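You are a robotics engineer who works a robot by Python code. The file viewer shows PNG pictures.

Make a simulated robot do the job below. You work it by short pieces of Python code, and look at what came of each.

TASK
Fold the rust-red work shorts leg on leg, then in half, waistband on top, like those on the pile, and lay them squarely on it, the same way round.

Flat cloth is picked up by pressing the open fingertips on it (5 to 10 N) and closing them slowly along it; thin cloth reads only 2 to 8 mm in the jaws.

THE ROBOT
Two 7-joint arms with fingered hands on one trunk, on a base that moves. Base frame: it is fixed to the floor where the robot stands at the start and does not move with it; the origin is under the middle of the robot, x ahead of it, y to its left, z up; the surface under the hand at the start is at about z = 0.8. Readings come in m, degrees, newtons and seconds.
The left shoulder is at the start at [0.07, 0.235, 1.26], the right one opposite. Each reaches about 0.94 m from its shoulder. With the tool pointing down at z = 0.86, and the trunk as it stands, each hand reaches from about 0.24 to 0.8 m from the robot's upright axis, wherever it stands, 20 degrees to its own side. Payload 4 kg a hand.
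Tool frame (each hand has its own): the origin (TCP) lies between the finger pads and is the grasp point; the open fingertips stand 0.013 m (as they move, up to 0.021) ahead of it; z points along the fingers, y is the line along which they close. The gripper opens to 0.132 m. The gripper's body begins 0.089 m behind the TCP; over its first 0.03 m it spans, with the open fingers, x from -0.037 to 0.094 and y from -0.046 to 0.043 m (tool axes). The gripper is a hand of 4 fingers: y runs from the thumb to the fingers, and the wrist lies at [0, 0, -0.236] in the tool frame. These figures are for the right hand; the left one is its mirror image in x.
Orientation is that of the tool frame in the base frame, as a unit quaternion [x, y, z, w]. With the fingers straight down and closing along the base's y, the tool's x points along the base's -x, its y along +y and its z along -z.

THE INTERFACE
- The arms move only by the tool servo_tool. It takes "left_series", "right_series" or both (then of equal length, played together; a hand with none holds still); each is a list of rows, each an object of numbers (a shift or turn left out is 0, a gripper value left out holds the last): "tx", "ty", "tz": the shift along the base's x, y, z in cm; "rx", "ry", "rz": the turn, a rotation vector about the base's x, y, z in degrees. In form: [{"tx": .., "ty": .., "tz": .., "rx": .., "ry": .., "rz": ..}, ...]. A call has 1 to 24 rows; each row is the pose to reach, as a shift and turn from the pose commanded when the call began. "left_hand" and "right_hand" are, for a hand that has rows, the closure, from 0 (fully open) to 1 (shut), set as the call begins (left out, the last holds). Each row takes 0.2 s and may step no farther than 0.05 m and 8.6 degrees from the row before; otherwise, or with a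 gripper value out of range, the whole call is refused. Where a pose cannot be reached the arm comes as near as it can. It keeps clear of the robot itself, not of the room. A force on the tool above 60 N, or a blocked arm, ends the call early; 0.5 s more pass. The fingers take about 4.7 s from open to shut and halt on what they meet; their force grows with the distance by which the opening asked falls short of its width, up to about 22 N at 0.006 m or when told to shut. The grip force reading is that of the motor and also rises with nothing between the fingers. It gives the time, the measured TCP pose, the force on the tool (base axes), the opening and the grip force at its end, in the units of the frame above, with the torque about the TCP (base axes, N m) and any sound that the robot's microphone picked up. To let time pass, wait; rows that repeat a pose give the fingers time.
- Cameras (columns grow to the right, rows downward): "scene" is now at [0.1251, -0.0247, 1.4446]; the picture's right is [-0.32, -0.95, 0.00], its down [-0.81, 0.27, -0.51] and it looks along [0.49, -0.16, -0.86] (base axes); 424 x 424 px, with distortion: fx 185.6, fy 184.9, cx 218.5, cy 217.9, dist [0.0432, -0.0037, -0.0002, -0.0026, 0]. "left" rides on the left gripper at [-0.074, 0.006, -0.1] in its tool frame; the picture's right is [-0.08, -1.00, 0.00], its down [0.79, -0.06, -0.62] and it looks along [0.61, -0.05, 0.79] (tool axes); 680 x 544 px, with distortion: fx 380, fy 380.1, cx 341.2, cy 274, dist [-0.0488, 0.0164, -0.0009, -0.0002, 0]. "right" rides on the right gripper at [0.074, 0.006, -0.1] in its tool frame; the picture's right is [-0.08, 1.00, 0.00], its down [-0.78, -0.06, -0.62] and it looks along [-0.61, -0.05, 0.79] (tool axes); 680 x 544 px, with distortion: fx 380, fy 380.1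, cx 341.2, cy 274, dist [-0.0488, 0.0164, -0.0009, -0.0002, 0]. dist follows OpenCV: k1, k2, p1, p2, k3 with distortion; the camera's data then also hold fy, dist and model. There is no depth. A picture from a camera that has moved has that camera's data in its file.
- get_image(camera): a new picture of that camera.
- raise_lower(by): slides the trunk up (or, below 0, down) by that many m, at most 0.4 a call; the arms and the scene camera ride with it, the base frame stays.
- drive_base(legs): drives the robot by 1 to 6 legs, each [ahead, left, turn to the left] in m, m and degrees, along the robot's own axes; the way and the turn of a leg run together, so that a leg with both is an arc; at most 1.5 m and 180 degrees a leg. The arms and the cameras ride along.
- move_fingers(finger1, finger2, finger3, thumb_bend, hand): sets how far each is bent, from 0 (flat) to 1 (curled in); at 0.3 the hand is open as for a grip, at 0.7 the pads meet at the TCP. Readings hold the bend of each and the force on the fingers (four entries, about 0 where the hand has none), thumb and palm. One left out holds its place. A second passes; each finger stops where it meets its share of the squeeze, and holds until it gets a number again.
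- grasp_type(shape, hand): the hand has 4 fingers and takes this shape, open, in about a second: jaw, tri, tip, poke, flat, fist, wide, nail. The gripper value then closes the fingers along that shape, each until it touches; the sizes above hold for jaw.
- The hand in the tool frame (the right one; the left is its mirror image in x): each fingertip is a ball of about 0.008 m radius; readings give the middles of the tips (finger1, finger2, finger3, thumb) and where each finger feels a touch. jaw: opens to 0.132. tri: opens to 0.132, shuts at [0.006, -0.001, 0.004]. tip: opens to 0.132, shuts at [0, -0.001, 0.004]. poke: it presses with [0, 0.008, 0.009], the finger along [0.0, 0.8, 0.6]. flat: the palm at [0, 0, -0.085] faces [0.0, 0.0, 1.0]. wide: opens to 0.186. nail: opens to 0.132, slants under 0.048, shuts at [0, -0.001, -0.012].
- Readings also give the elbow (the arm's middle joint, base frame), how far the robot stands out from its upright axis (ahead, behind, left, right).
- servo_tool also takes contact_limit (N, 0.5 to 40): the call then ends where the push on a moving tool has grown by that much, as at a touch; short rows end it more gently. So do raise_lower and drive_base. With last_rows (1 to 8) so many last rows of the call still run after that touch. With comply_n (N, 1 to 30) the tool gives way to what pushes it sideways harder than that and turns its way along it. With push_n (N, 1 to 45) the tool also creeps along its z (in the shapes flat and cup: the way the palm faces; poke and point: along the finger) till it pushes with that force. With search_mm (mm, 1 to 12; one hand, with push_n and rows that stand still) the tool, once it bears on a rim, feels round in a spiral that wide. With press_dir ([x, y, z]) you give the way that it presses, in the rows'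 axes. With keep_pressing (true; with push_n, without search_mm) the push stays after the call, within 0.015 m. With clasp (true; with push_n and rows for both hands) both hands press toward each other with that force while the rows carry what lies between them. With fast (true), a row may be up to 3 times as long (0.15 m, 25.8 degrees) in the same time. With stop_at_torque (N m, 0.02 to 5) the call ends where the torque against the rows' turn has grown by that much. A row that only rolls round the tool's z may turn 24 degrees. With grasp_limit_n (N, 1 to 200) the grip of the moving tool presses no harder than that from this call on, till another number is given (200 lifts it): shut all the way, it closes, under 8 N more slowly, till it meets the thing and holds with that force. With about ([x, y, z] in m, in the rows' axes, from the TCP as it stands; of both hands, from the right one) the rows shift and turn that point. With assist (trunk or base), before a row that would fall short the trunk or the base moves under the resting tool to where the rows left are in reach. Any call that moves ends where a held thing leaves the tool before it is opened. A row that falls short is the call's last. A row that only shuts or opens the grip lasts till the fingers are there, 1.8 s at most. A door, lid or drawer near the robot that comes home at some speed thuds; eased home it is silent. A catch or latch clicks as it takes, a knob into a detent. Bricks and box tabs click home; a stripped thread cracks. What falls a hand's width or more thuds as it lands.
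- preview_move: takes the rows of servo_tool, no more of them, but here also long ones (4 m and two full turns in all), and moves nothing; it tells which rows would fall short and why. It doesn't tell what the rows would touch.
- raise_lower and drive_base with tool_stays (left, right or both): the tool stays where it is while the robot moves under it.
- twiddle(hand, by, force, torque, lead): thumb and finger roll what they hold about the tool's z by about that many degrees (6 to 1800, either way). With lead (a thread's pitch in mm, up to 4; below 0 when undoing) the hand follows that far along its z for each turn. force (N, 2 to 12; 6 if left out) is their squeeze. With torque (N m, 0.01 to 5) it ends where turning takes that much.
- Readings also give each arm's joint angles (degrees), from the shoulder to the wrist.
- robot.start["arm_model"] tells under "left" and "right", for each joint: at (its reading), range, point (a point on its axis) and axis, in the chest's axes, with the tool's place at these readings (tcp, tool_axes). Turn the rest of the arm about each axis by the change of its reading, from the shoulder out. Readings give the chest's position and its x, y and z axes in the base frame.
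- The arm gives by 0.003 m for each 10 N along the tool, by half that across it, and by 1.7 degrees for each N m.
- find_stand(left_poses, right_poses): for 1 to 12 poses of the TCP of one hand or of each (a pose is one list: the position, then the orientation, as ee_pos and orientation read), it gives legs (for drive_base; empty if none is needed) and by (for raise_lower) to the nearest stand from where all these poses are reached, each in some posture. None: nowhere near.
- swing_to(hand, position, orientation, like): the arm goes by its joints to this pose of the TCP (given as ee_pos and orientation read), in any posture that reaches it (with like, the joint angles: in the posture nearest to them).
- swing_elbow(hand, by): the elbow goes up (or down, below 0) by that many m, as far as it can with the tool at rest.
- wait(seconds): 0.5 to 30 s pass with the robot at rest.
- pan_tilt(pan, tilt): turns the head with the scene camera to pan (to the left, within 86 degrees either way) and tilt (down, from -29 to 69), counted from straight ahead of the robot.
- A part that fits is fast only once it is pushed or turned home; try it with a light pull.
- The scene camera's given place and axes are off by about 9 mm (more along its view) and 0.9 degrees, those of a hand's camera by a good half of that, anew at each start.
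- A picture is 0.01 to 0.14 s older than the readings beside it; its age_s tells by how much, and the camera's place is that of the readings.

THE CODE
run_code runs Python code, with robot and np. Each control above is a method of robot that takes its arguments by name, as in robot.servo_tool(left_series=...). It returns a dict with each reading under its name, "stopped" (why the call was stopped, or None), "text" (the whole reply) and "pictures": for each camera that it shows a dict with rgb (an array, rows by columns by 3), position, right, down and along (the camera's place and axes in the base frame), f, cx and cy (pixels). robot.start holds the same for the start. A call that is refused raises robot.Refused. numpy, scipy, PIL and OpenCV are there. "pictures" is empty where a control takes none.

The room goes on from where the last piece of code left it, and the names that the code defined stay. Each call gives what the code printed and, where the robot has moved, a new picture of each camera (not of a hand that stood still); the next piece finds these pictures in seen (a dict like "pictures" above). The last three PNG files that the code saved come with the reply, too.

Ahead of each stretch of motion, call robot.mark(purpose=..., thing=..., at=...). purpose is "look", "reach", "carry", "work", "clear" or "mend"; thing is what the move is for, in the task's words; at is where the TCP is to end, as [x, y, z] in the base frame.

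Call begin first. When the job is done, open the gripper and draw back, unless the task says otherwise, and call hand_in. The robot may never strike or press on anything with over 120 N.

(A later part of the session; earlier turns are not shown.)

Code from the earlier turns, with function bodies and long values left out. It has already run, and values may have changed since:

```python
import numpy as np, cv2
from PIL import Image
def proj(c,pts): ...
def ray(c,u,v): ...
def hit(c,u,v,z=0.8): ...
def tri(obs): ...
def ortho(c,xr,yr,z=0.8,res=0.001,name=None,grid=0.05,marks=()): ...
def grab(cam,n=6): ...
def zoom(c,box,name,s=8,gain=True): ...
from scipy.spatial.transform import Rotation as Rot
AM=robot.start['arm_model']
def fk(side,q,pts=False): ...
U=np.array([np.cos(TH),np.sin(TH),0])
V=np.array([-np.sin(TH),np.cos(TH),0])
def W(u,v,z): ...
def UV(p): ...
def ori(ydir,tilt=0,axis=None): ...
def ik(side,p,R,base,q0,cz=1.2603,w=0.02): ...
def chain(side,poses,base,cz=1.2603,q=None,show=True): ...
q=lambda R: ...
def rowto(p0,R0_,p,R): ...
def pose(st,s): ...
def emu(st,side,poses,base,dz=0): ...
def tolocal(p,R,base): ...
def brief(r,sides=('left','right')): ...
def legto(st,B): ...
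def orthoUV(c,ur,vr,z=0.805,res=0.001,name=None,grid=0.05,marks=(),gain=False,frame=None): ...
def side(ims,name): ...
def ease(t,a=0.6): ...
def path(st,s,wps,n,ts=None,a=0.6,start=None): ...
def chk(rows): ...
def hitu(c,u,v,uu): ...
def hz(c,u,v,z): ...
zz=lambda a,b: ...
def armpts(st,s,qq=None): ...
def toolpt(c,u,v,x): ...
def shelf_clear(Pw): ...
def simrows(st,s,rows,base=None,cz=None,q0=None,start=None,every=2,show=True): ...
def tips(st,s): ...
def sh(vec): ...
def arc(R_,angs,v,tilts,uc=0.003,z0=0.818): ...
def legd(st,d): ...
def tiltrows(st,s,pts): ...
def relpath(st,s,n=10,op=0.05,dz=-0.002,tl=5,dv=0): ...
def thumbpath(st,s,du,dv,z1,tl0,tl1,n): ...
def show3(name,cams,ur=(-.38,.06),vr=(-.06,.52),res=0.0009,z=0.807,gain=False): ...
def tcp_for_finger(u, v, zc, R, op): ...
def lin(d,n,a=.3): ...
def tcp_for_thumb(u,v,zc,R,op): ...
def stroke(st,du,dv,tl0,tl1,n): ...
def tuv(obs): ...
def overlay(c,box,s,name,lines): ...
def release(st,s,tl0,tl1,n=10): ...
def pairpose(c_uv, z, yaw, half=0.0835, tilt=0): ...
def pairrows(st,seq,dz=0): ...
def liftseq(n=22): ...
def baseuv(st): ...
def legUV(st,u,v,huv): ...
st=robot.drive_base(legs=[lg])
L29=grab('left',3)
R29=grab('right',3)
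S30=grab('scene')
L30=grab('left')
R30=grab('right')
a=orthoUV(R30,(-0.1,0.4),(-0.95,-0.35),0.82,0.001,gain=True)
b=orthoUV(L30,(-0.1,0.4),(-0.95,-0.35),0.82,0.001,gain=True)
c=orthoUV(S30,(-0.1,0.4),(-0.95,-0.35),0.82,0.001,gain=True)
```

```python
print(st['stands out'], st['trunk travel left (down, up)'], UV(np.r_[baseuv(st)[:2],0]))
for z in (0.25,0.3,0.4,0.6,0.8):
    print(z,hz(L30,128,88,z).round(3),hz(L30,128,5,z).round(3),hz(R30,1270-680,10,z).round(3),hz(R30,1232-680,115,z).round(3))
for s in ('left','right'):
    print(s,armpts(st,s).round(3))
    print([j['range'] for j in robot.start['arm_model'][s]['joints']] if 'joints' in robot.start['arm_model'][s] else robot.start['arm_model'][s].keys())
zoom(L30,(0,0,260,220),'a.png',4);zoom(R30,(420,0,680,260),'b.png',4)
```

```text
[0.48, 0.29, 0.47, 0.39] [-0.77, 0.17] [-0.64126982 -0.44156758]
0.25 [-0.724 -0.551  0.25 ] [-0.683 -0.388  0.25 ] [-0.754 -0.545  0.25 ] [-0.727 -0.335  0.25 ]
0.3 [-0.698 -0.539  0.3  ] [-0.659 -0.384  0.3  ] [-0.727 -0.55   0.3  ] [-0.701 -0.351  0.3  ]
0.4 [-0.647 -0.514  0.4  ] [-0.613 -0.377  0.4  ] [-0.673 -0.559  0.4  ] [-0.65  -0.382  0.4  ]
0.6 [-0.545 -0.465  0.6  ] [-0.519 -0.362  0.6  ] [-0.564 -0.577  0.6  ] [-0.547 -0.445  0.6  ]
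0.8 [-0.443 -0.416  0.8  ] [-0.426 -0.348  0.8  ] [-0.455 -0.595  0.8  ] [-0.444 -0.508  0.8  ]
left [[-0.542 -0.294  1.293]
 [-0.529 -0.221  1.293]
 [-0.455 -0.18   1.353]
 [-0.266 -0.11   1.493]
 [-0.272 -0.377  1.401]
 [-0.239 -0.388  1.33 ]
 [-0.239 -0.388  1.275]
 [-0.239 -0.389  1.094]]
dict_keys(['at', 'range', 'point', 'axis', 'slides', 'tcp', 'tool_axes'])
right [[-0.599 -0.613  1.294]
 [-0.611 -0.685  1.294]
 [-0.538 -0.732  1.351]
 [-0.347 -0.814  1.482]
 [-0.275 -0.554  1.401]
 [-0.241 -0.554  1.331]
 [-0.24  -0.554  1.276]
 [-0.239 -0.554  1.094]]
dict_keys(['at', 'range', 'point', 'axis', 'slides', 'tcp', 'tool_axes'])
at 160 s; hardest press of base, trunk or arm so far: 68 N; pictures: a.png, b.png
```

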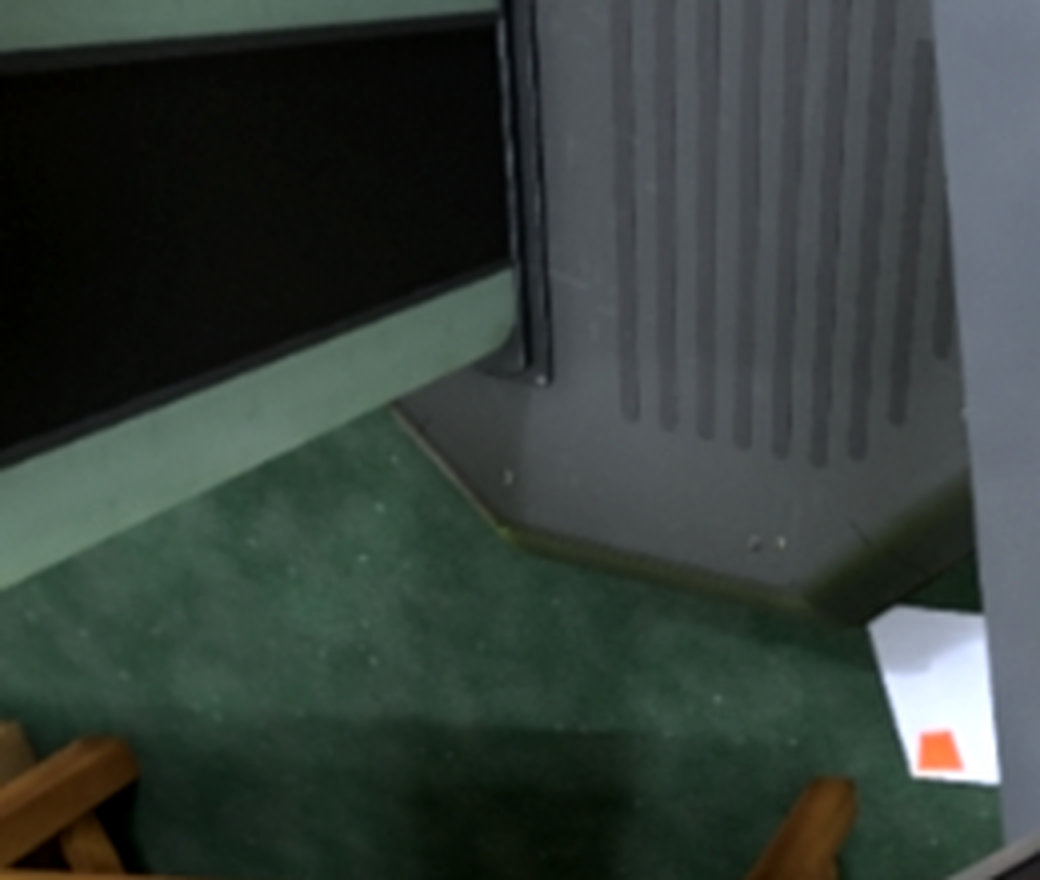

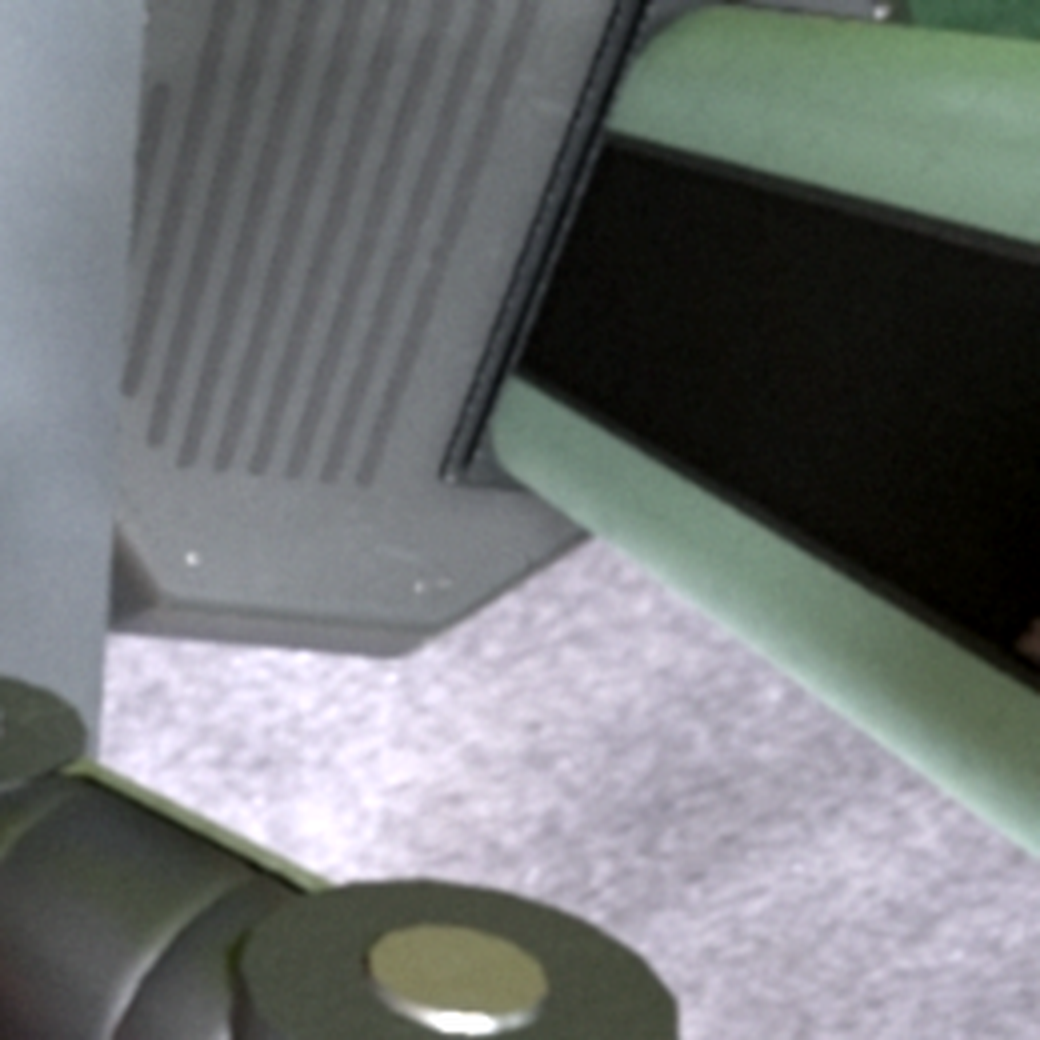

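```python
pl,Rl=pose(st,'left');pr,Rr=pose(st,'right')
print(UV(pl),UV(pr),np.linalg.norm(pl-pr), np.degrees(np.arctan2(*(UV(pl)-UV(pr)))))
for s,R_ in (('left',Rl),('right',Rr)):print(s,Rot.from_matrix(R_@ori(-U).T).as_rotvec(degrees=True).round(1))
def PP2(u,z,t,vc=-0.668,half=0.0825):
    R=ori(-U,t,-V);return (W(u,vc+half,z),R),(W(u,vc-half,z),R)
def simposes(seq,base_uv,cz,q0s,show=True):
    B=W(base_uv[0],base_uv[1],0);base=(B[0],B[1],base_uv[2]-7.5);out=[]
    for k,s in enumerate(('left','right')):
        qq=np.array(q0s[k],float)
        for x in seq:
            qq,e,ea,P_=ik(s,x[k][0],x[k][1],base,qq,cz)
            Pw=np.array([np.r_[UV(y),y[2]] for y in np.vstack([P_,x[k][0]])])
            if show:print(s,Pw[7].round(3),qq.round(0),'e %.3f'%e,'elb',Pw[3].round(2),'w',Pw[4].round(2),'clear %.3f'%shelf_clear(Pw))
        out.append(qq)
    return out
q0=[st['left_joint angles'],st['right_joint angles']]
seqA=[PP2(-0.236+0.02*t,1.092-0.007*t,25*t,-0.4725-0.17*t) for t in (0.33,0.66,1)]
qa=simposes(seqA,(-0.641,-0.442,-10.1),1.293,q0)
seqB=[PP2(-0.005,1.085,25),PP2(0.02,1.03,25),PP2(0.07,0.97,22),PP2(0.13,0.91,16),PP2(0.19,0.87,8),PP2(0.235,0.85,0)]
for cz in (1.293,1.22):
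    print(cz);simposes(seqB,(-0.43,-0.468,-10.1),cz,qa)
```

```text
[-0.2361675  -0.39036568] [-0.23637998 -0.5550019 ] 0.1646363872295551 0.07394568884563169
left [-0.2  0.3 -0. ]
right [ 0.   0.  -0.4]
left [-0.229 -0.446  1.09 ] [ 132.   19. -113.  129.  -63.   19.   28.] e 0.000 elb [-0.26 -0.18  1.51] w [-0.3  -0.43  1.39] clear 0.231
left [-0.223 -0.502  1.087] [ 133.    7. -112.  125.  -63.   13.   35.] e 0.000 elb [-0.27 -0.25  1.52] w [-0.33 -0.49  1.38] clear 0.244
left [-0.216 -0.56   1.085] [ 134.   -6. -111.  118.  -65.    9.   41.] e 0.000 elb [-0.29 -0.33  1.52] w [-0.36 -0.55  1.37] clear 0.264
right [-0.229 -0.611  1.09 ] [ 130.   27. -115.  128.  -64.   17.   -2.] e 0.000 elb [-0.38 -0.86  1.49] w [-0.3  -0.61  1.39] clear 0.242
right [-0.223 -0.667  1.087] [ 130.   39. -116.  135.  -67.    6.   -7.] e 0.000 elb [-0.42 -0.92  1.47] w [-0.32 -0.67  1.39] clear 0.270
right [-0.216 -0.725  1.085] [ 127.   53. -116.  139.  -70.   -6.  -16.] e 0.000 elb [-0.47 -0.97  1.42] w [-0.34 -0.73  1.37] clear 0.295
1.293
left [-0.005 -0.586  1.085] [ 134.   -6. -111.  118.  -65.    9.   41.] e 0.000 elb [-0.08 -0.35  1.52] w [-0.15 -0.58  1.37] clear 0.073
left [ 0.02  -0.586  1.03 ] [ 124.   -7. -116.  114.  -65.    0.   38.] e 0.000 elb [-0.05 -0.36  1.48] w [-0.11 -0.59  1.32] clear 0.022
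left [ 0.07  -0.586  0.97 ] [ 112.   -3. -119.  104.  -65.   -5.   25.] e 0.000 elb [-0.   -0.35  1.41] w [-0.04 -0.59  1.26] clear -0.038
left [ 0.13  -0.586  0.91 ] [  98.    1. -117.   85.  -65.   -5.    5.] e 0.000 elb [ 0.02 -0.33  1.33] w [ 0.05 -0.59  1.21] clear 0.000
left [ 0.19  -0.586  0.87 ] [  89.   -3. -114.   57.  -66.    4.  -17.] e 0.000 elb [ 0.01 -0.35  1.27] w [ 0.14 -0.59  1.18] clear 0.057
left [ 0.235 -0.586  0.85 ] [  83.  -20. -147.   22.  -54.   45.  -19.] e 0.002 elb [-0.03 -0.43  1.23] w [ 0.18 -0.6   1.14] clear 0.106
right [-0.005 -0.75   1.085] [ 127.   53. -116.  139.  -70.   -6.  -16.] e 0.000 elb [-0.26 -1.    1.42] w [-0.13 -0.75  1.37] clear 0.099
right [ 0.02  -0.751  1.03 ] [ 115.   51. -115.  134.  -67.  -15.  -21.] e 0.000 elb [-0.23 -1.    1.38] w [-0.09 -0.76  1.32] clear 0.085
right [ 0.07 -0.75  0.97] [ 102.   46. -112.  119.  -64.  -18.  -31.] e 0.000 elb [-0.19 -0.98  1.34] w [-0.03 -0.76  1.27] clear 0.084
right [ 0.13 -0.75  0.91] [  93.   37. -109.   97.  -62.  -12.  -41.] e 0.000 elb [-0.14 -0.94  1.3 ] w [ 0.06 -0.76  1.21] clear 0.093
right [ 0.19 -0.75  0.87] [  89.   22. -111.   68.  -63.    2.  -53.] e 0.000 elb [-0.09 -0.87  1.27] w [ 0.14 -0.75  1.18] clear 0.090
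right [ 0.235 -0.75   0.85 ] [  86.   -2. -141.   29.  -56.   40.  -55.] e 0.000 elb [-0.06 -0.74  1.25] w [ 0.21 -0.71  1.15] clear 0.102
1.22
left [-0.005 -0.586  1.085] [ 143.   -2. -108.  117.  -65.   19.   36.] e 0.000 elb [-0.11 -0.33  1.49] w [-0.16 -0.57  1.36] clear 0.087
left [ 0.02  -0.586  1.03 ] [ 135.   -4. -112.  115.  -64.   11.   35.] e 0.000 elb [-0.08 -0.34  1.45] w [-0.12 -0.58  1.31] clear 0.042
left [ 0.07  -0.586  0.97 ] [ 123.   -2. -117.  106.  -64.    5.   26.] e 0.000 elb [-0.03 -0.34  1.4 ] w [-0.05 -0.58  1.26] clear -0.011
left [ 0.13  -0.586  0.91 ] [ 110.    0. -118.   90.  -64.    4.    9.] e 0.000 elb [ 0.   -0.33  1.32] w [ 0.04 -0.58  1.21] clear 0.007
left [ 0.19  -0.586  0.87 ] [ 100.   -2. -119.   65.  -66.   13.  -10.] e 0.000 elb [ 0.01 -0.35  1.27] w [ 0.13 -0.59  1.18] clear 0.064
left [ 0.235 -0.586  0.85 ] [  95.  -16. -143.   35.  -57.   46.  -17.] e 0.000 elb [-0.01 -0.42  1.23] w [ 0.18 -0.6   1.14] clear 0.107
right [-0.005 -0.75   1.085] [ 139.   52. -114.  137.  -72.    8.  -16.] e 0.000 elb [-0.28 -0.99  1.39] w [-0.15 -0.75  1.37] clear 0.105
right [ 0.02  -0.751  1.03 ] [ 129.   51. -115.  134.  -69.   -3.  -19.] e 0.000 elb [-0.25 -0.99  1.36] w [-0.11 -0.75  1.32] clear 0.100
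right [ 0.07 -0.75  0.97] [ 116.   46. -115.  122.  -66.   -7.  -26.] e 0.000 elb [-0.2  -0.98  1.33] w [-0.04 -0.75  1.26] clear 0.091
right [ 0.13 -0.75  0.91] [ 106.   37. -114.  101.  -64.   -3.  -36.] e 0.000 elb [-0.15 -0.94  1.29] w [ 0.05 -0.75  1.21] clear 0.102
right [ 0.19 -0.75  0.87] [ 100.   23. -117.   74.  -64.    9.  -47.] e 0.000 elb [-0.1  -0.88  1.26] w [ 0.14 -0.74  1.18] clear 0.102
right [ 0.235 -0.75   0.85 ] [  94.    2. -133.   37.  -65.   36.  -59.] e 0.000 elb [-0.06 -0.76  1.23] w [ 0.21 -0.71  1.15] clear 0.118
at 160 s; hardest press of base, trunk or arm so far: 68 N; pictures: none, as the robot has not moved
```

```python
print(np.array(AM['left']['range']).tolist(),np.array(AM['right']['range']).tolist())
def sphere_clear(base_uv,cz):
    h=np.radians(base_uv[2]);out=[]
    for sg in (1,-1):
        u=base_uv[0]+0.07*np.cos(h)-sg*0.235*np.sin(h)
        out.append(np.hypot(0.018-u,1.39-cz)-0.35-0.06)
    return np.round(out,3)
wp=[(-0.05,1.075,35),(0.0,1.04,38),(0.05,1.005,38),(0.11,0.95,33),(0.17,0.895,20),(0.20,0.87,8),(0.22,0.857,0)]
seqB=[PP2(*w) for w in wp]
for B,cz in (((-0.44,-0.468,-10.1),1.2),((-0.44,-0.468,-10.1),1.13)):
    print(B,cz,sphere_clear(B,cz));simposes(seqB,B,cz,qa)
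```

```text
[[-66.0, 170.0], [-23.0, 147.0], [-147.0, 147.0], [2.0, 144.0], [-84.0, 84.0], [-115.0, 115.0], [-172.0, 172.0]] [[-66.0, 170.0], [-23.0, 147.0], [-147.0, 147.0], [2.0, 144.0], [-84.0, 84.0], [-115.0, 115.0], [-172.0, 172.0]]
(-0.44, -0.468, -10.1) 1.2 [-0.014  0.06 ]
left [-0.05  -0.585  1.075] [ 149.   -8. -102.  124.  -68.   16.   49.] e 0.000 elb [-0.17 -0.35  1.49] w [-0.24 -0.57  1.32] clear 0.136
left [-0.    -0.586  1.04 ] [ 143.  -10. -110.  121.  -68.    6.   46.] e 0.000 elb [-0.13 -0.37  1.46] w [-0.2  -0.58  1.28] clear 0.098
left [ 0.05  -0.586  1.005] [ 134.   -9. -116.  116.  -68.   -2.   40.] e 0.000 elb [-0.09 -0.37  1.43] w [-0.14 -0.59  1.25] clear 0.052
left [ 0.11  -0.586  0.95 ] [ 121.   -4. -120.  104.  -67.   -7.   25.] e 0.000 elb [-0.04 -0.35  1.36] w [-0.05 -0.59  1.22] clear 0.001
left [ 0.17  -0.586  0.895] [ 107.    0. -118.   82.  -65.    1.    2.] e 0.000 elb [-0.   -0.33  1.29] w [ 0.06 -0.59  1.19] clear 0.041
left [ 0.2   -0.586  0.87 ] [ 101.   -4. -120.   60.  -66.   17.  -14.] e 0.000 elb [-0.   -0.36  1.25] w [ 0.13 -0.59  1.17] clear 0.077
left [ 0.22  -0.586  0.857] [  99.  -15. -138.   38.  -61.   43.  -19.] e 0.000 elb [-0.02 -0.41  1.23] w [ 0.17 -0.6   1.15] clear 0.107
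right [-0.05  -0.751  1.075] [125.  60. -91. 144. -84.   6. -14.] e 0.015 elb [-0.3  -1.02  1.32] w [-0.2  -0.76  1.35] clear 0.155
right [ 0.   -0.75  1.04] [109.  59. -87. 144. -84. -14. -15.] e 0.002 elb [-0.27 -1.02  1.27] w [-0.17 -0.76  1.3 ] clear 0.164
right [ 0.05  -0.75   1.005] [ 118.   54. -110.  136.  -68.  -21.  -21.] e 0.000 elb [-0.25 -1.01  1.3 ] w [-0.12 -0.76  1.27] clear 0.139
right [ 0.11 -0.75  0.95] [ 107.   48. -108.  119.  -63.  -21.  -32.] e 0.000 elb [-0.21 -0.99  1.27] w [-0.04 -0.77  1.22] clear 0.130
right [ 0.17  -0.751  0.895] [ 102.   34. -111.   93.  -63.   -5.  -41.] e 0.000 elb [-0.14 -0.93  1.26] w [ 0.07 -0.76  1.19] clear 0.122
right [ 0.2  -0.75  0.87] [ 101.   20. -118.   68.  -65.   14.  -49.] e 0.000 elb [-0.1  -0.86  1.25] w [ 0.14 -0.74  1.18] clear 0.109
right [ 0.22  -0.75   0.857] [  98.    5. -130.   42.  -67.   34.  -58.] e 0.000 elb [-0.07 -0.77  1.23] w [ 0.2  -0.71  1.16] clear 0.119
(-0.44, -0.468, -10.1) 1.13 [0.024 0.093]
left [-0.05  -0.585  1.075] [ 156.   -3. -100.  119.  -69.   25.   41.] e 0.000 elb [-0.19 -0.32  1.44] w [-0.25 -0.56  1.31] clear 0.154
left [-0.    -0.586  1.04 ] [ 150.   -5. -107.  119.  -68.   15.   40.] e 0.000 elb [-0.16 -0.34  1.42] w [-0.2  -0.57  1.28] clear 0.122
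left [ 0.05  -0.586  1.005] [ 143.   -5. -113.  115.  -68.    7.   35.] e 0.000 elb [-0.12 -0.34  1.4 ] w [-0.15 -0.58  1.25] clear 0.082
left [ 0.11  -0.586  0.95 ] [ 130.   -2. -118.  105.  -66.    2.   24.] e 0.000 elb [-0.07 -0.33  1.34] w [-0.06 -0.58  1.21] clear 0.036
left [ 0.17  -0.586  0.895] [ 117.    0. -119.   84.  -65.   10.    4.] e 0.000 elb [-0.02 -0.33  1.28] w [ 0.05 -0.58  1.18] clear 0.060
left [ 0.2   -0.586  0.87 ] [ 111.   -5. -123.   63.  -66.   26.  -11.] e 0.000 elb [-0.01 -0.36  1.24] w [ 0.12 -0.59  1.17] clear 0.096
left [ 0.22  -0.586  0.857] [ 107.  -14. -139.   43.  -61.   49.  -17.] e 0.000 elb [-0.03 -0.4   1.21] w [ 0.16 -0.6   1.14] clear 0.128
right [-0.05  -0.751  1.075] [140.  59. -93. 144. -84.  15. -12.] e 0.003 elb [-0.33 -1.01  1.29] w [-0.24 -0.75  1.32] clear 0.183
right [ 0.   -0.75  1.04] [ 141.   57. -109.  142.  -73.   -0.  -14.] e 0.000 elb [-0.32 -1.    1.29] w [-0.19 -0.75  1.29] clear 0.183
right [ 0.05  -0.75   1.005] [ 132.   53. -111.  134.  -69.   -9.  -19.] e 0.000 elb [-0.28 -1.    1.28] w [-0.13 -0.75  1.26] clear 0.153
right [ 0.11 -0.75  0.95] [ 120.   46. -111.  120.  -65.  -11.  -28.] e 0.000 elb [-0.22 -0.98  1.25] w [-0.05 -0.76  1.22] clear 0.136
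right [ 0.17  -0.751  0.895] [ 113.   33. -115.   94.  -64.    3.  -38.] e 0.000 elb [-0.16 -0.92  1.24] w [ 0.06 -0.75  1.19] clear 0.133
right [ 0.2  -0.75  0.87] [ 111.   19. -122.   71.  -66.   21.  -47.] e 0.000 elb [-0.11 -0.85  1.23] w [ 0.14 -0.73  1.17] clear 0.126
right [ 0.22  -0.75   0.857] [ 107.    4. -135.   47.  -68.   42.  -56.] e 0.000 elb [-0.08 -0.77  1.21] w [ 0.19 -0.71  1.15] clear 0.138
at 160 s; hardest press of base, trunk or arm so far: 68 N; pictures: none, as the robot has not moved
```

```python
wp=[(-0.03,1.075,22),(0.005,1.042,27),(0.055,1.003,31),(0.11,0.95,30),(0.17,0.895,19),(0.20,0.87,8),(0.22,0.857,0)]
seqB=[PP2(*w) for w in wp]
# first move: from here to the pose that the drive (0.2 m) turns into wp[0]
Bt=(-0.44,-0.468,-10.1)
d=np.array(Bt[:2])-UV(np.r_[baseuv(st)[:2],0]);print('drive',d)
A_l,A_r=PP2(-0.03-d[0],1.08,22,-0.668-d[1])
qa=simposes([(A_l,A_r)],(-0.641,-0.442,-10.1),1.293,q0)
for cz in (1.2,1.11):qa=simposes([(A_l,A_r)],(-0.641,-0.442,-10.1),cz,qa)
print(sphere_clear(Bt,1.11));simposes(seqB,Bt,1.11,qa)
rowsL=path(st,'left',[A_l],12);rowsR=path(st,'right',[A_r],12);print(chk(rowsL),chk(rowsR))
print(robot.preview_move(left_series=rowsL,right_series=rowsR)['text'])
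```

```text
drive [ 0.20126982 -0.02643242]
left [-0.231 -0.559  1.08 ] [ 133.   -5. -110.  119.  -64.   11.   41.] e 0.000 elb [-0.29 -0.32  1.52] w [-0.36 -0.55  1.37] clear 0.260
right [-0.231 -0.724  1.08 ] [ 128.   53. -117.  140.  -70.   -3.  -15.] e 0.000 elb [-0.47 -0.97  1.43] w [-0.35 -0.73  1.37] clear 0.301
left [-0.231 -0.559  1.08 ] [ 144.   -1. -106.  116.  -65.   24.   36.] e 0.000 elb [-0.33 -0.29  1.48] w [-0.37 -0.54  1.36] clear 0.291
right [-0.231 -0.724  1.08 ] [ 143.   52. -114.  137.  -73.   14.  -16.] e 0.000 elb [-0.51 -0.96  1.38] w [-0.37 -0.72  1.36] clear 0.301
left [-0.231 -0.559  1.08 ] [ 154.    2. -105.  109.  -67.   37.   27.] e 0.000 elb [-0.37 -0.27  1.42] w [-0.38 -0.54  1.34] clear 0.301
right [-0.231 -0.724  1.08 ] [ 154.   49. -114.  128.  -77.   28.  -21.] e 0.000 elb [-0.54 -0.94  1.33] w [-0.38 -0.71  1.35] clear 0.301
[0.037 0.103]
left [-0.03  -0.586  1.075] [ 153.    2. -105.  109.  -67.   36.   28.] e 0.000 elb [-0.17 -0.29  1.42] w [-0.18 -0.56  1.34] clear 0.120
left [ 0.005 -0.586  1.042] [ 149.    0. -108.  111.  -66.   26.   29.] e 0.000 elb [-0.15 -0.31  1.4 ] w [-0.16 -0.57  1.3 ] clear 0.108
left [ 0.055 -0.586  1.003] [ 143.   -1. -113.  110.  -66.   15.   27.] e 0.000 elb [-0.12 -0.32  1.38] w [-0.12 -0.58  1.26] clear 0.077
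left [ 0.11  -0.586  0.95 ] [ 132.   -1. -117.  103.  -66.    8.   20.] e 0.000 elb [-0.07 -0.33  1.33] w [-0.06 -0.58  1.22] clear 0.046
left [ 0.17  -0.586  0.895] [ 120.   -0. -120.   83.  -65.   14.    3.] e 0.000 elb [-0.03 -0.33  1.27] w [ 0.05 -0.58  1.18] clear 0.069
left [ 0.2   -0.586  0.87 ] [ 113.   -5. -124.   63.  -66.   29.  -11.] e 0.000 elb [-0.02 -0.36  1.23] w [ 0.12 -0.59  1.17] clear 0.103
left [ 0.22  -0.586  0.857] [ 110.  -14. -140.   44.  -61.   52.  -17.] e 0.000 elb [-0.03 -0.4   1.2 ] w [ 0.16 -0.6   1.14] clear 0.135
right [-0.03  -0.75   1.075] [ 154.   49. -114.  129.  -76.   27.  -21.] e 0.000 elb [-0.33 -0.97  1.33] w [-0.18 -0.74  1.35] clear 0.120
right [ 0.005 -0.75   1.042] [ 146.   50. -113.  130.  -74.   15.  -20.] e 0.000 elb [-0.31 -0.98  1.31] w [-0.15 -0.74  1.31] clear 0.134
right [ 0.055 -0.75   1.003] [ 136.   49. -113.  127.  -70.    3.  -22.] e 0.000 elb [-0.27 -0.98  1.28] w [-0.11 -0.75  1.27] clear 0.128
right [ 0.11 -0.75  0.95] [ 124.   44. -113.  117.  -66.   -4.  -28.] e 0.000 elb [-0.22 -0.97  1.25] w [-0.04 -0.75  1.22] clear 0.129
right [ 0.17  -0.751  0.895] [ 116.   32. -116.   93.  -65.    7.  -38.] e 0.000 elb [-0.16 -0.92  1.24] w [ 0.06 -0.74  1.19] clear 0.135
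right [ 0.2  -0.75  0.87] [ 113.   18. -123.   71.  -66.   24.  -47.] e 0.000 elb [-0.11 -0.85  1.23] w [ 0.14 -0.73  1.17] clear 0.131
right [ 0.22  -0.75   0.857] [ 109.    4. -137.   47.  -67.   44.  -56.] e 0.000 elb [-0.08 -0.77  1.2 ] w [ 0.19 -0.71  1.15] clear 0.144
(np.float64(1.88), np.float64(2.47)) (np.float64(1.88), np.float64(2.44))
every row is in reach
left fingertips at the last pose, as now bent (base frame): [[0.332, -0.893, 1.079], [0.321, -0.915, 1.071], [0.321, -0.938, 1.076], [0.34, -0.917, 1.083]]
right fingertips at the last pose, as now bent (base frame): [[0.301, -1.102, 1.077], [0.299, -1.078, 1.07], [0.306, -1.056, 1.076], [0.317, -1.08, 1.082]]
at 160 s; hardest press of base, trunk or arm so far: 68 N; pictures: scene
```

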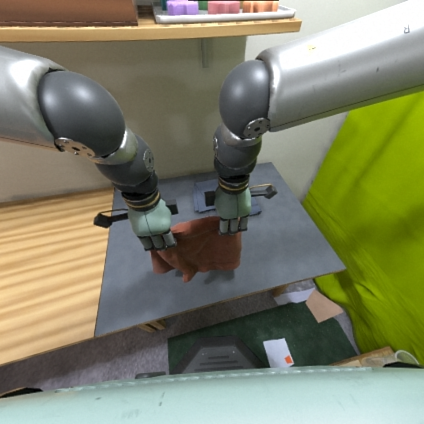

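```python
S31=grab('scene')
print(np.abs(S31['rgb'].astype(float)-S30['rgb']).mean())
for px in [(348,345),(340,305),(316,285),(360,355)]:print(px,hz(S31,*px,0).round(2))
for px in [(345,270),(271,162)]:print('table corner',px,hz(S31,*px,0.803).round(2))
# far edge of the curtain against the wall plane
for px in [(302,203),(325,155),(349,111),(423,88)]:
    a=hz(S31,*px,0.5);c=np.r_[UV(np.array(S31['position'])),S31['position'][2]];d=a-c
    print(px,'at wall u=0.35:',(c+d*(0.35-c[0])/d[0]).round(2),' at v=-1.4:',(c+d*(-1.4-c[1])/d[1]).round(2))
Image.fromarray(L30['rgb']).resize((1360,1088),Image.LANCZOS).save('l.png')
```

```text
0.46475799513468613
(348, 345) [-0.59 -1.32  0.  ]
(340, 305) [-0.37 -1.42  0.  ]
(316, 285) [-0.2  -1.33  0.  ]
(360, 355) [-0.65 -1.36  0.  ]
table corner (345, 270) [-0.34 -1.    0.8 ]
table corner (271, 162) [ 0.36 -1.    0.8 ]
(302, 203) at wall u=0.35: [ 0.35 -1.37  0.35]  at v=-1.4: [ 0.38 -1.4   0.32]
(325, 155) at wall u=0.35: [ 0.35 -1.35  0.8 ]  at v=-1.4: [ 0.4  -1.4   0.76]
(349, 111) at wall u=0.35: [ 0.35 -1.36  1.05]  at v=-1.4: [ 0.39 -1.4   1.03]
(423, 88) at wall u=0.35: [ 0.35 -1.72  1.11]  at v=-1.4: [ 0.13 -1.4   1.21]
at 160 s; hardest press of base, trunk or arm so far: 68 N; pictures: l.png
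```

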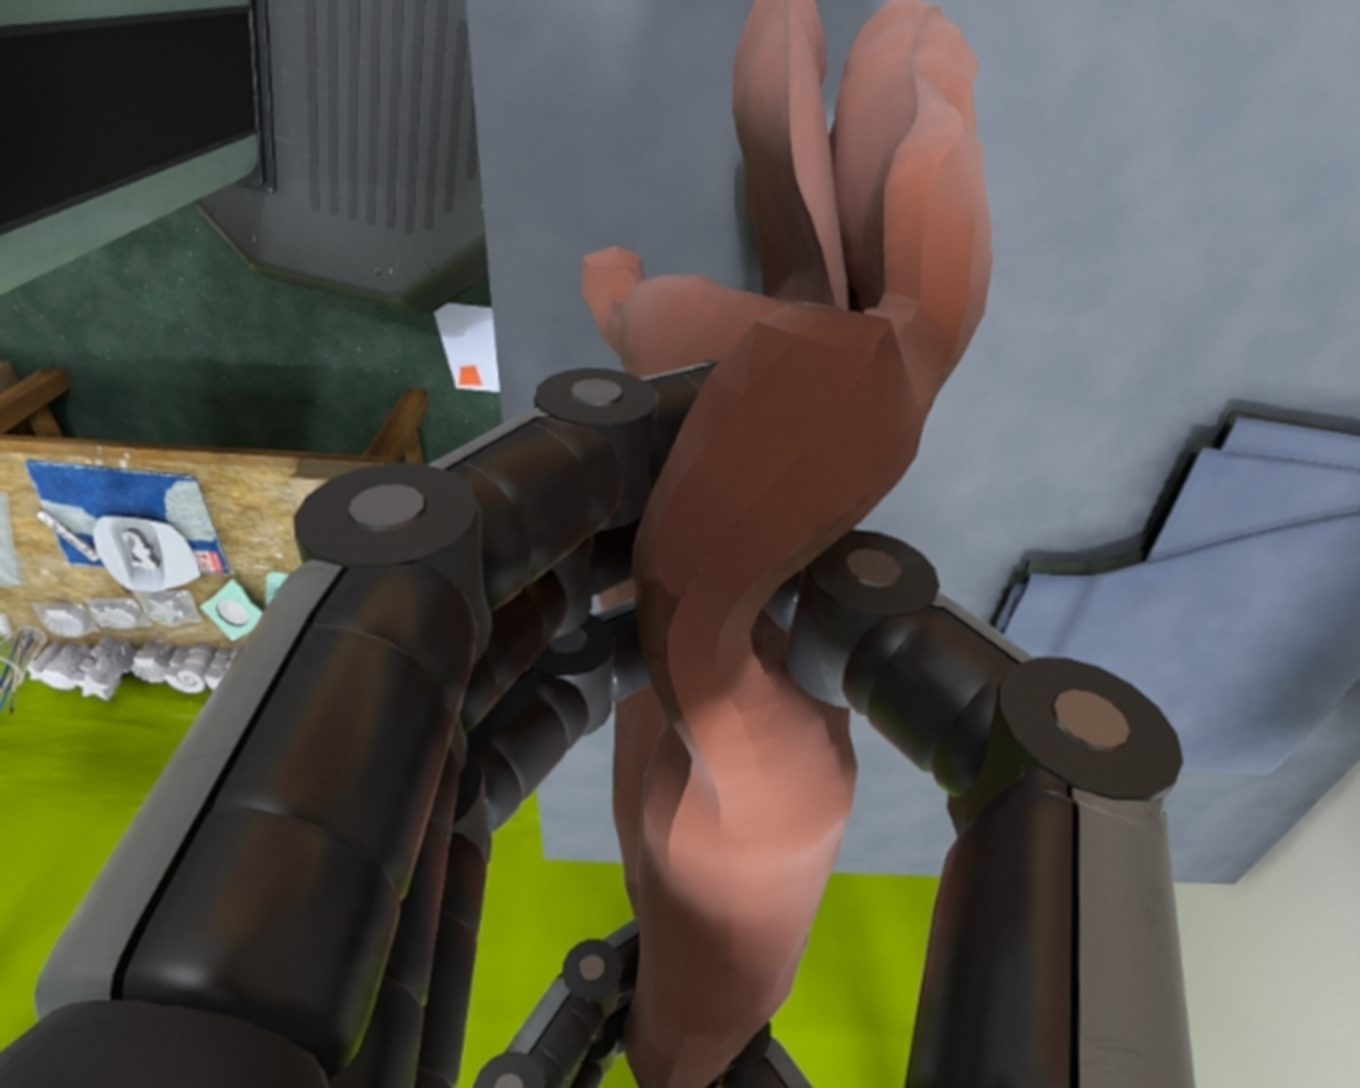

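```python
robot.mark(purpose='carry',thing='rust-red work shorts, to the pile',at=[float(x) for x in W(0.22,-0.75,0.857)])
st=robot.servo_tool(left_series=rowsL,right_series=rowsR);brief(st)
if st['stopped'] is None:
    dz=1.11-st['chest position'][2]
    st=robot.raise_lower(by=float(dz),tool_stays='both');brief(st);print(st['text'][:400])
for s in ('left','right'):print(s,armpts(st,s)[[3,4,7]].round(3).tolist(),UV(np.array(st[s+'_elbow'])).round(3),st[s+'_elbow'][2])
```

```text
t 163.3 stopped None base [-0.0689, -0.7486, -17.6] chest [-0.0639, -0.7488, 1.2936]
left [ 0.323  -0.9149  1.0781] uv [-0.23 -0.56] F [0.1, -0.2, -1.5] w 0.007 gf 22.4 ff [0.0, 0.0, 0.1, 0.0, 0.0, 0.1] q [130.5, -3.9, -107.9, 119.7, -67.6, 9.0, 41.4]
right [ 0.3012 -1.0785  1.0788] uv [-0.231 -0.725] F [-0.8, 0.5, -2.0] w 0.0028 gf 22.1 ff [0.1, 0.1, 0.1, 0.0, 0.1, 0.0] q [129.8, 51.6, -117.7, 140.8, -69.2, -3.0, -13.8]
t 166.7 stopped None base [-0.0689, -0.7486, -17.6] chest [-0.0649, -0.7485, 1.1102]
left [ 0.3222 -0.9151  1.0792] uv [-0.231 -0.561] F [0.3, -0.2, -1.6] w 0.007 gf 21.9 ff [0.0, 0.0, 0.0, 0.0, 0.0, 0.1] q [148.3, 3.3, -98.5, 108.8, -75.7, 33.3, 25.3]
right [ 0.3009 -1.0785  1.0797] uv [-0.231 -0.725] F [-0.6, 0.1, -1.8] w 0.0028 gf 21.9 ff [0.0, 0.1, 0.0, 0.1, 0.0, 0.0] q [150.2, 49.1, -107.5, 128.4, -80.5, 27.5, -20.8]
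clock: 166.7
left_ee_pos: [0.3222, -0.9151, 1.0792]
left_orientation: [-0.648, 0.737, -0.144, 0.128]
left_wrist_force: [0.3, -0.2, -1.6]
left_wrist_torque: [-0.05, 0.08, -0.01]
left_grip_width: 0.007
left_grasp_force: 21.9
left_shape: jaw
left_bend: [0.76, 0.71, 0.74, 0.63]
left_finger forces: [0.0, 0.0, 0.0, 0.0, 0.0, 0.1]
left_fingertips: [[-0.024, -0.0062, 0.0019], [0.0, 0.0041, 0.0058], [0.023
left [[-0.348, -0.269, 1.405], [-0.385, -0.542, 1.345], [-0.234, -0.559, 1.081]] [-0.346 -0.268] 1.402
right [[-0.525, -0.951, 1.323], [-0.381, -0.71, 1.352], [-0.234, -0.724, 1.081]] [-0.524 -0.951] 1.3201
at 167 s; hardest press of base, trunk or arm so far: 68 N; pictures: scene, right, left
```

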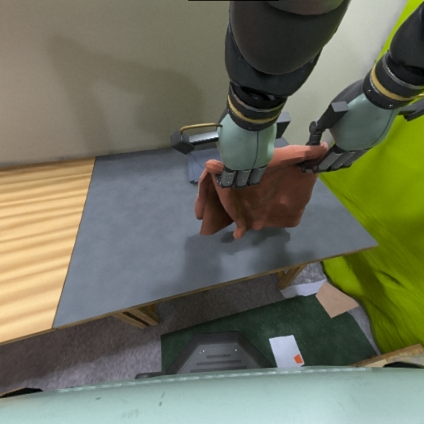

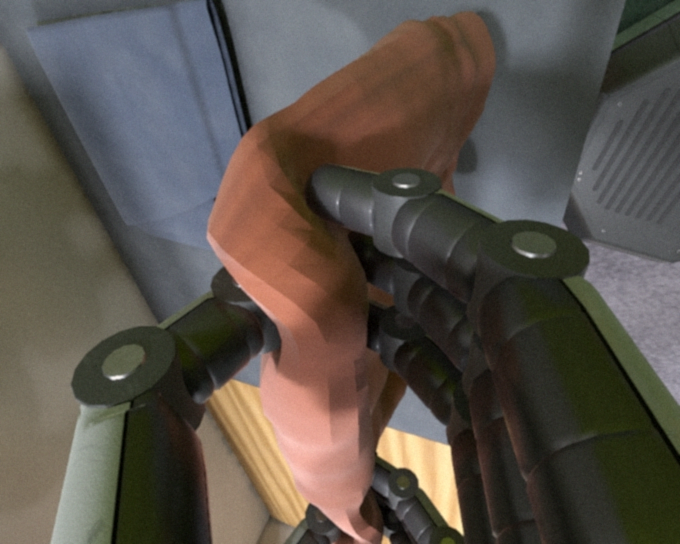

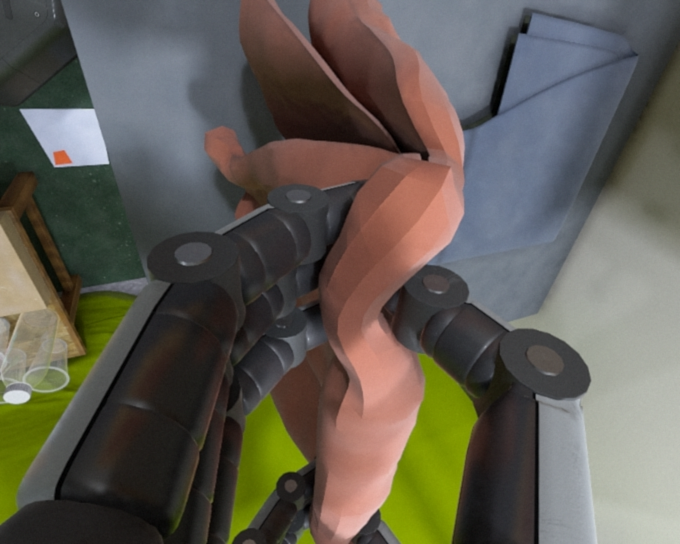

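```python
S32=grab('scene');L32=grab('left');R32=grab('right')
a=orthoUV(R32,(-0.1,0.4),(-0.95,-0.35),0.825,0.001,gain=True);b=orthoUV(L32,(-0.1,0.4),(-0.95,-0.35),0.825,0.001,gain=True)
side([b,a],'o32.png')
a=orthoUV(S32,(-0.9,0.0),(-1.1,0.0),0.0,0.002,grid=0.1,gain=True);b=orthoUV(L32,(-0.9,0.0),(-1.1,0.0),0.0,0.002,grid=0.1,gain=True);c=orthoUV(R32,(-0.9,0.0),(-1.1,0.0),0.0,0.002,grid=0.1,gain=True)
side([a,b,c],'f32.png')
zoom(S32,(150,100,370,260),'s32.png',5)
```

```text
at 167 s; hardest press of base, trunk or arm so far: 68 N; pictures: o32.png, f32.png, s32.png
```

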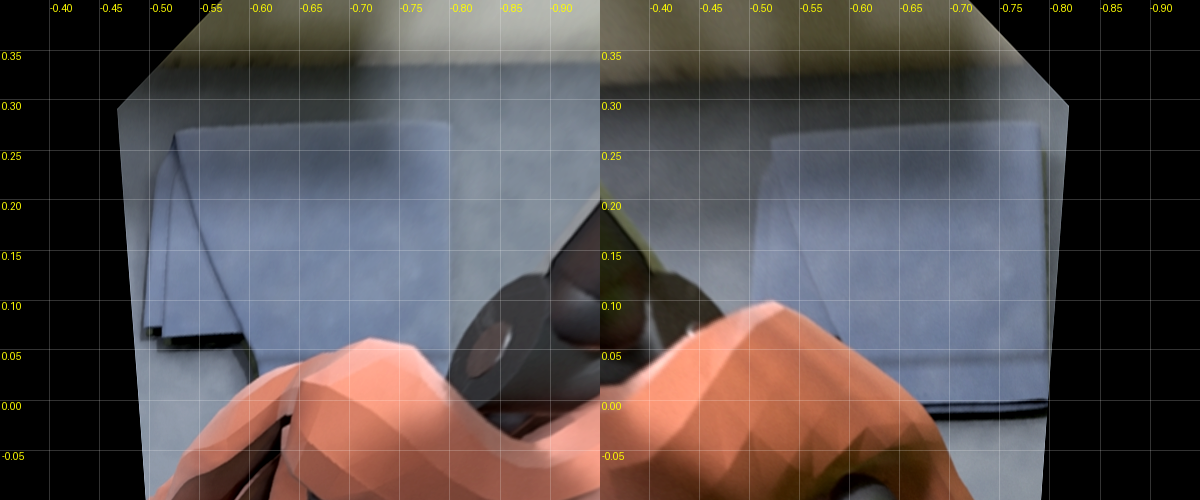

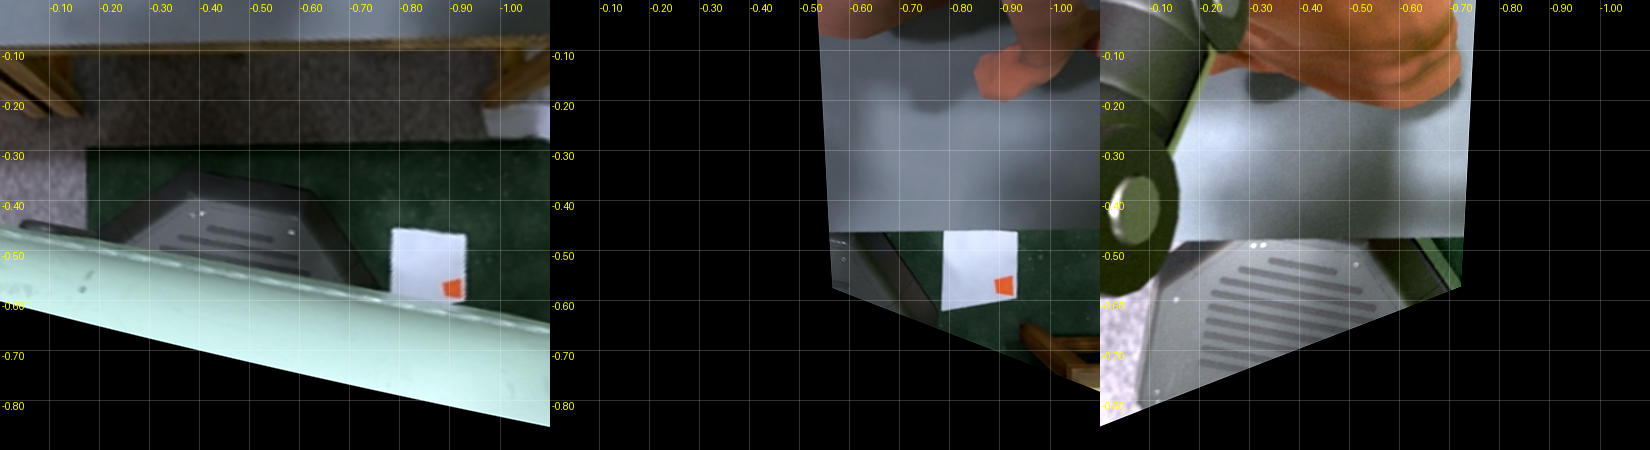

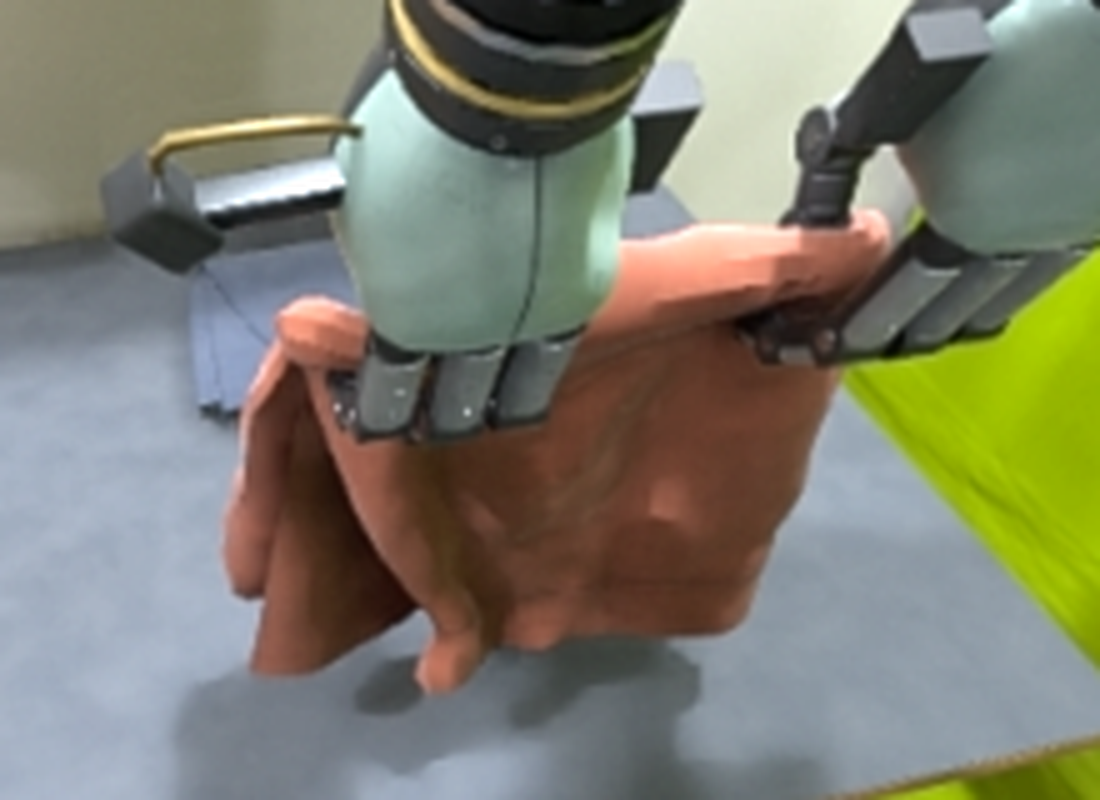

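```python
print('waist outer corner',tuv([(L32,213,138),(S32,237,237.5)]))
print('waist centre corner',tuv([(R32,478,14),(S32,297,225.6)]))
print('pile fold left',tuv([(L32,637,54),(R32,126,222)]),'pile fold right',tuv([(L32,556,238),(R32,28,30)]))
leg=legUV(st,-0.44,-0.463,-10.1);print(leg)
st=robot.drive_base(legs=[leg]);brief(st)
print(UV(np.r_[baseuv(st)[:2],0]),baseuv(st)[2]+7.5)
for s in ('left','right'):print(s,armpts(st,s)[[3,4,7]].round(3).tolist(),shelf_clear(armpts(st,s)))
```

```text
waist outer corner (array([-0.2488, -0.5886,  0.8605]), [[-1.2, -4.0], [0.9, -0.5]])
waist centre corner (array([-0.243 , -0.7755,  0.8485]), [[0.0, -0.0], [-0.0, 0.0]])
pile fold left (array([ 0.2641, -0.5232,  0.8231]), [[-1.0, -0.2], [-0.7, 0.2]]) pile fold right (array([ 0.2674, -0.7878,  0.83  ]), [[-1.5, -0.5], [-2.3, 0.3]])
[0.2025949489216655, 0.01763525513368681, -0.01663351143969649]
t 169.8 stopped None base [0.131, -0.7924, -17.2] chest [0.1442, -0.7891, 1.1098]
left [ 0.5261 -0.9567  1.0787] uv [-0.024 -0.575] F [0.3, -0.1, -1.8] w 0.007 gf 21.6 ff [0.0, 0.1, 0.0, 0.0, 0.0, 0.0] q [148.7, 2.6, -97.9, 108.7, -76.0, 33.7, 25.9]
right [ 0.5056 -1.1203  1.0792] uv [-0.022 -0.74 ] F [-0.1, 0.2, -1.1] w 0.0028 gf 22.0 ff [0.0, 0.0, 0.1, 0.0, 0.0, 0.0] q [150.8, 50.5, -107.2, 129.4, -80.7, 27.8, -20.8]
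[-0.42994344 -0.4578436 ] -9.880344262518996
left [[-0.138, -0.283, 1.403], [-0.178, -0.556, 1.344], [-0.027, -0.574, 1.08]] 0.09565931952666507
right [[-0.316, -0.968, 1.32], [-0.174, -0.726, 1.352], [-0.026, -0.738, 1.081]] 0.11397996723460581
at 170 s; hardest press of base, trunk or arm so far: 68 N; pictures: scene, right, left
```

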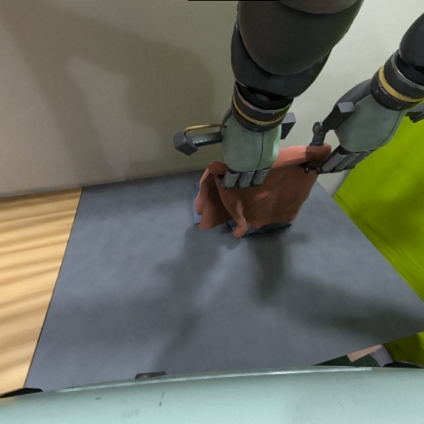

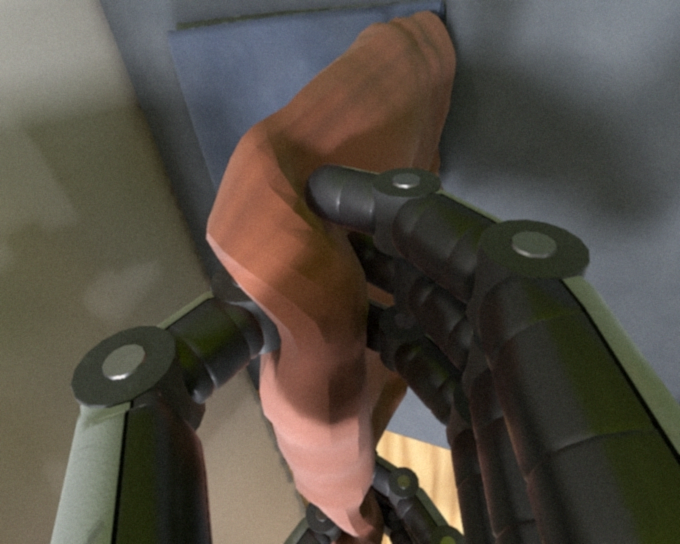

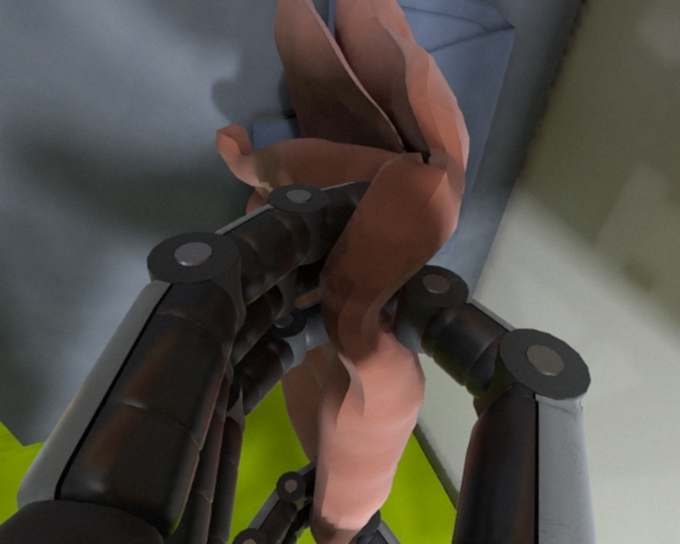

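```python
S33=grab('scene');L33=grab('left');R33=grab('right')
a=orthoUV(R33,(-0.1,0.4),(-0.95,-0.35),0.826,0.001,gain=True);b=orthoUV(L33,(-0.1,0.4),(-0.95,-0.35),0.826,0.001,gain=True);c=orthoUV(S33,(-0.1,0.4),(-0.95,-0.35),0.826,0.001,gain=True)
side([b,a,c],'o33.png')
zoom(S33,(170,130,350,260),'s33.png',6)
zoom(R33,(150,0,480,150),'r33.png',4)
```

```text
at 175 s; hardest press of base, trunk or arm so far: 68 N; pictures: o33.png, s33.png, r33.png
```

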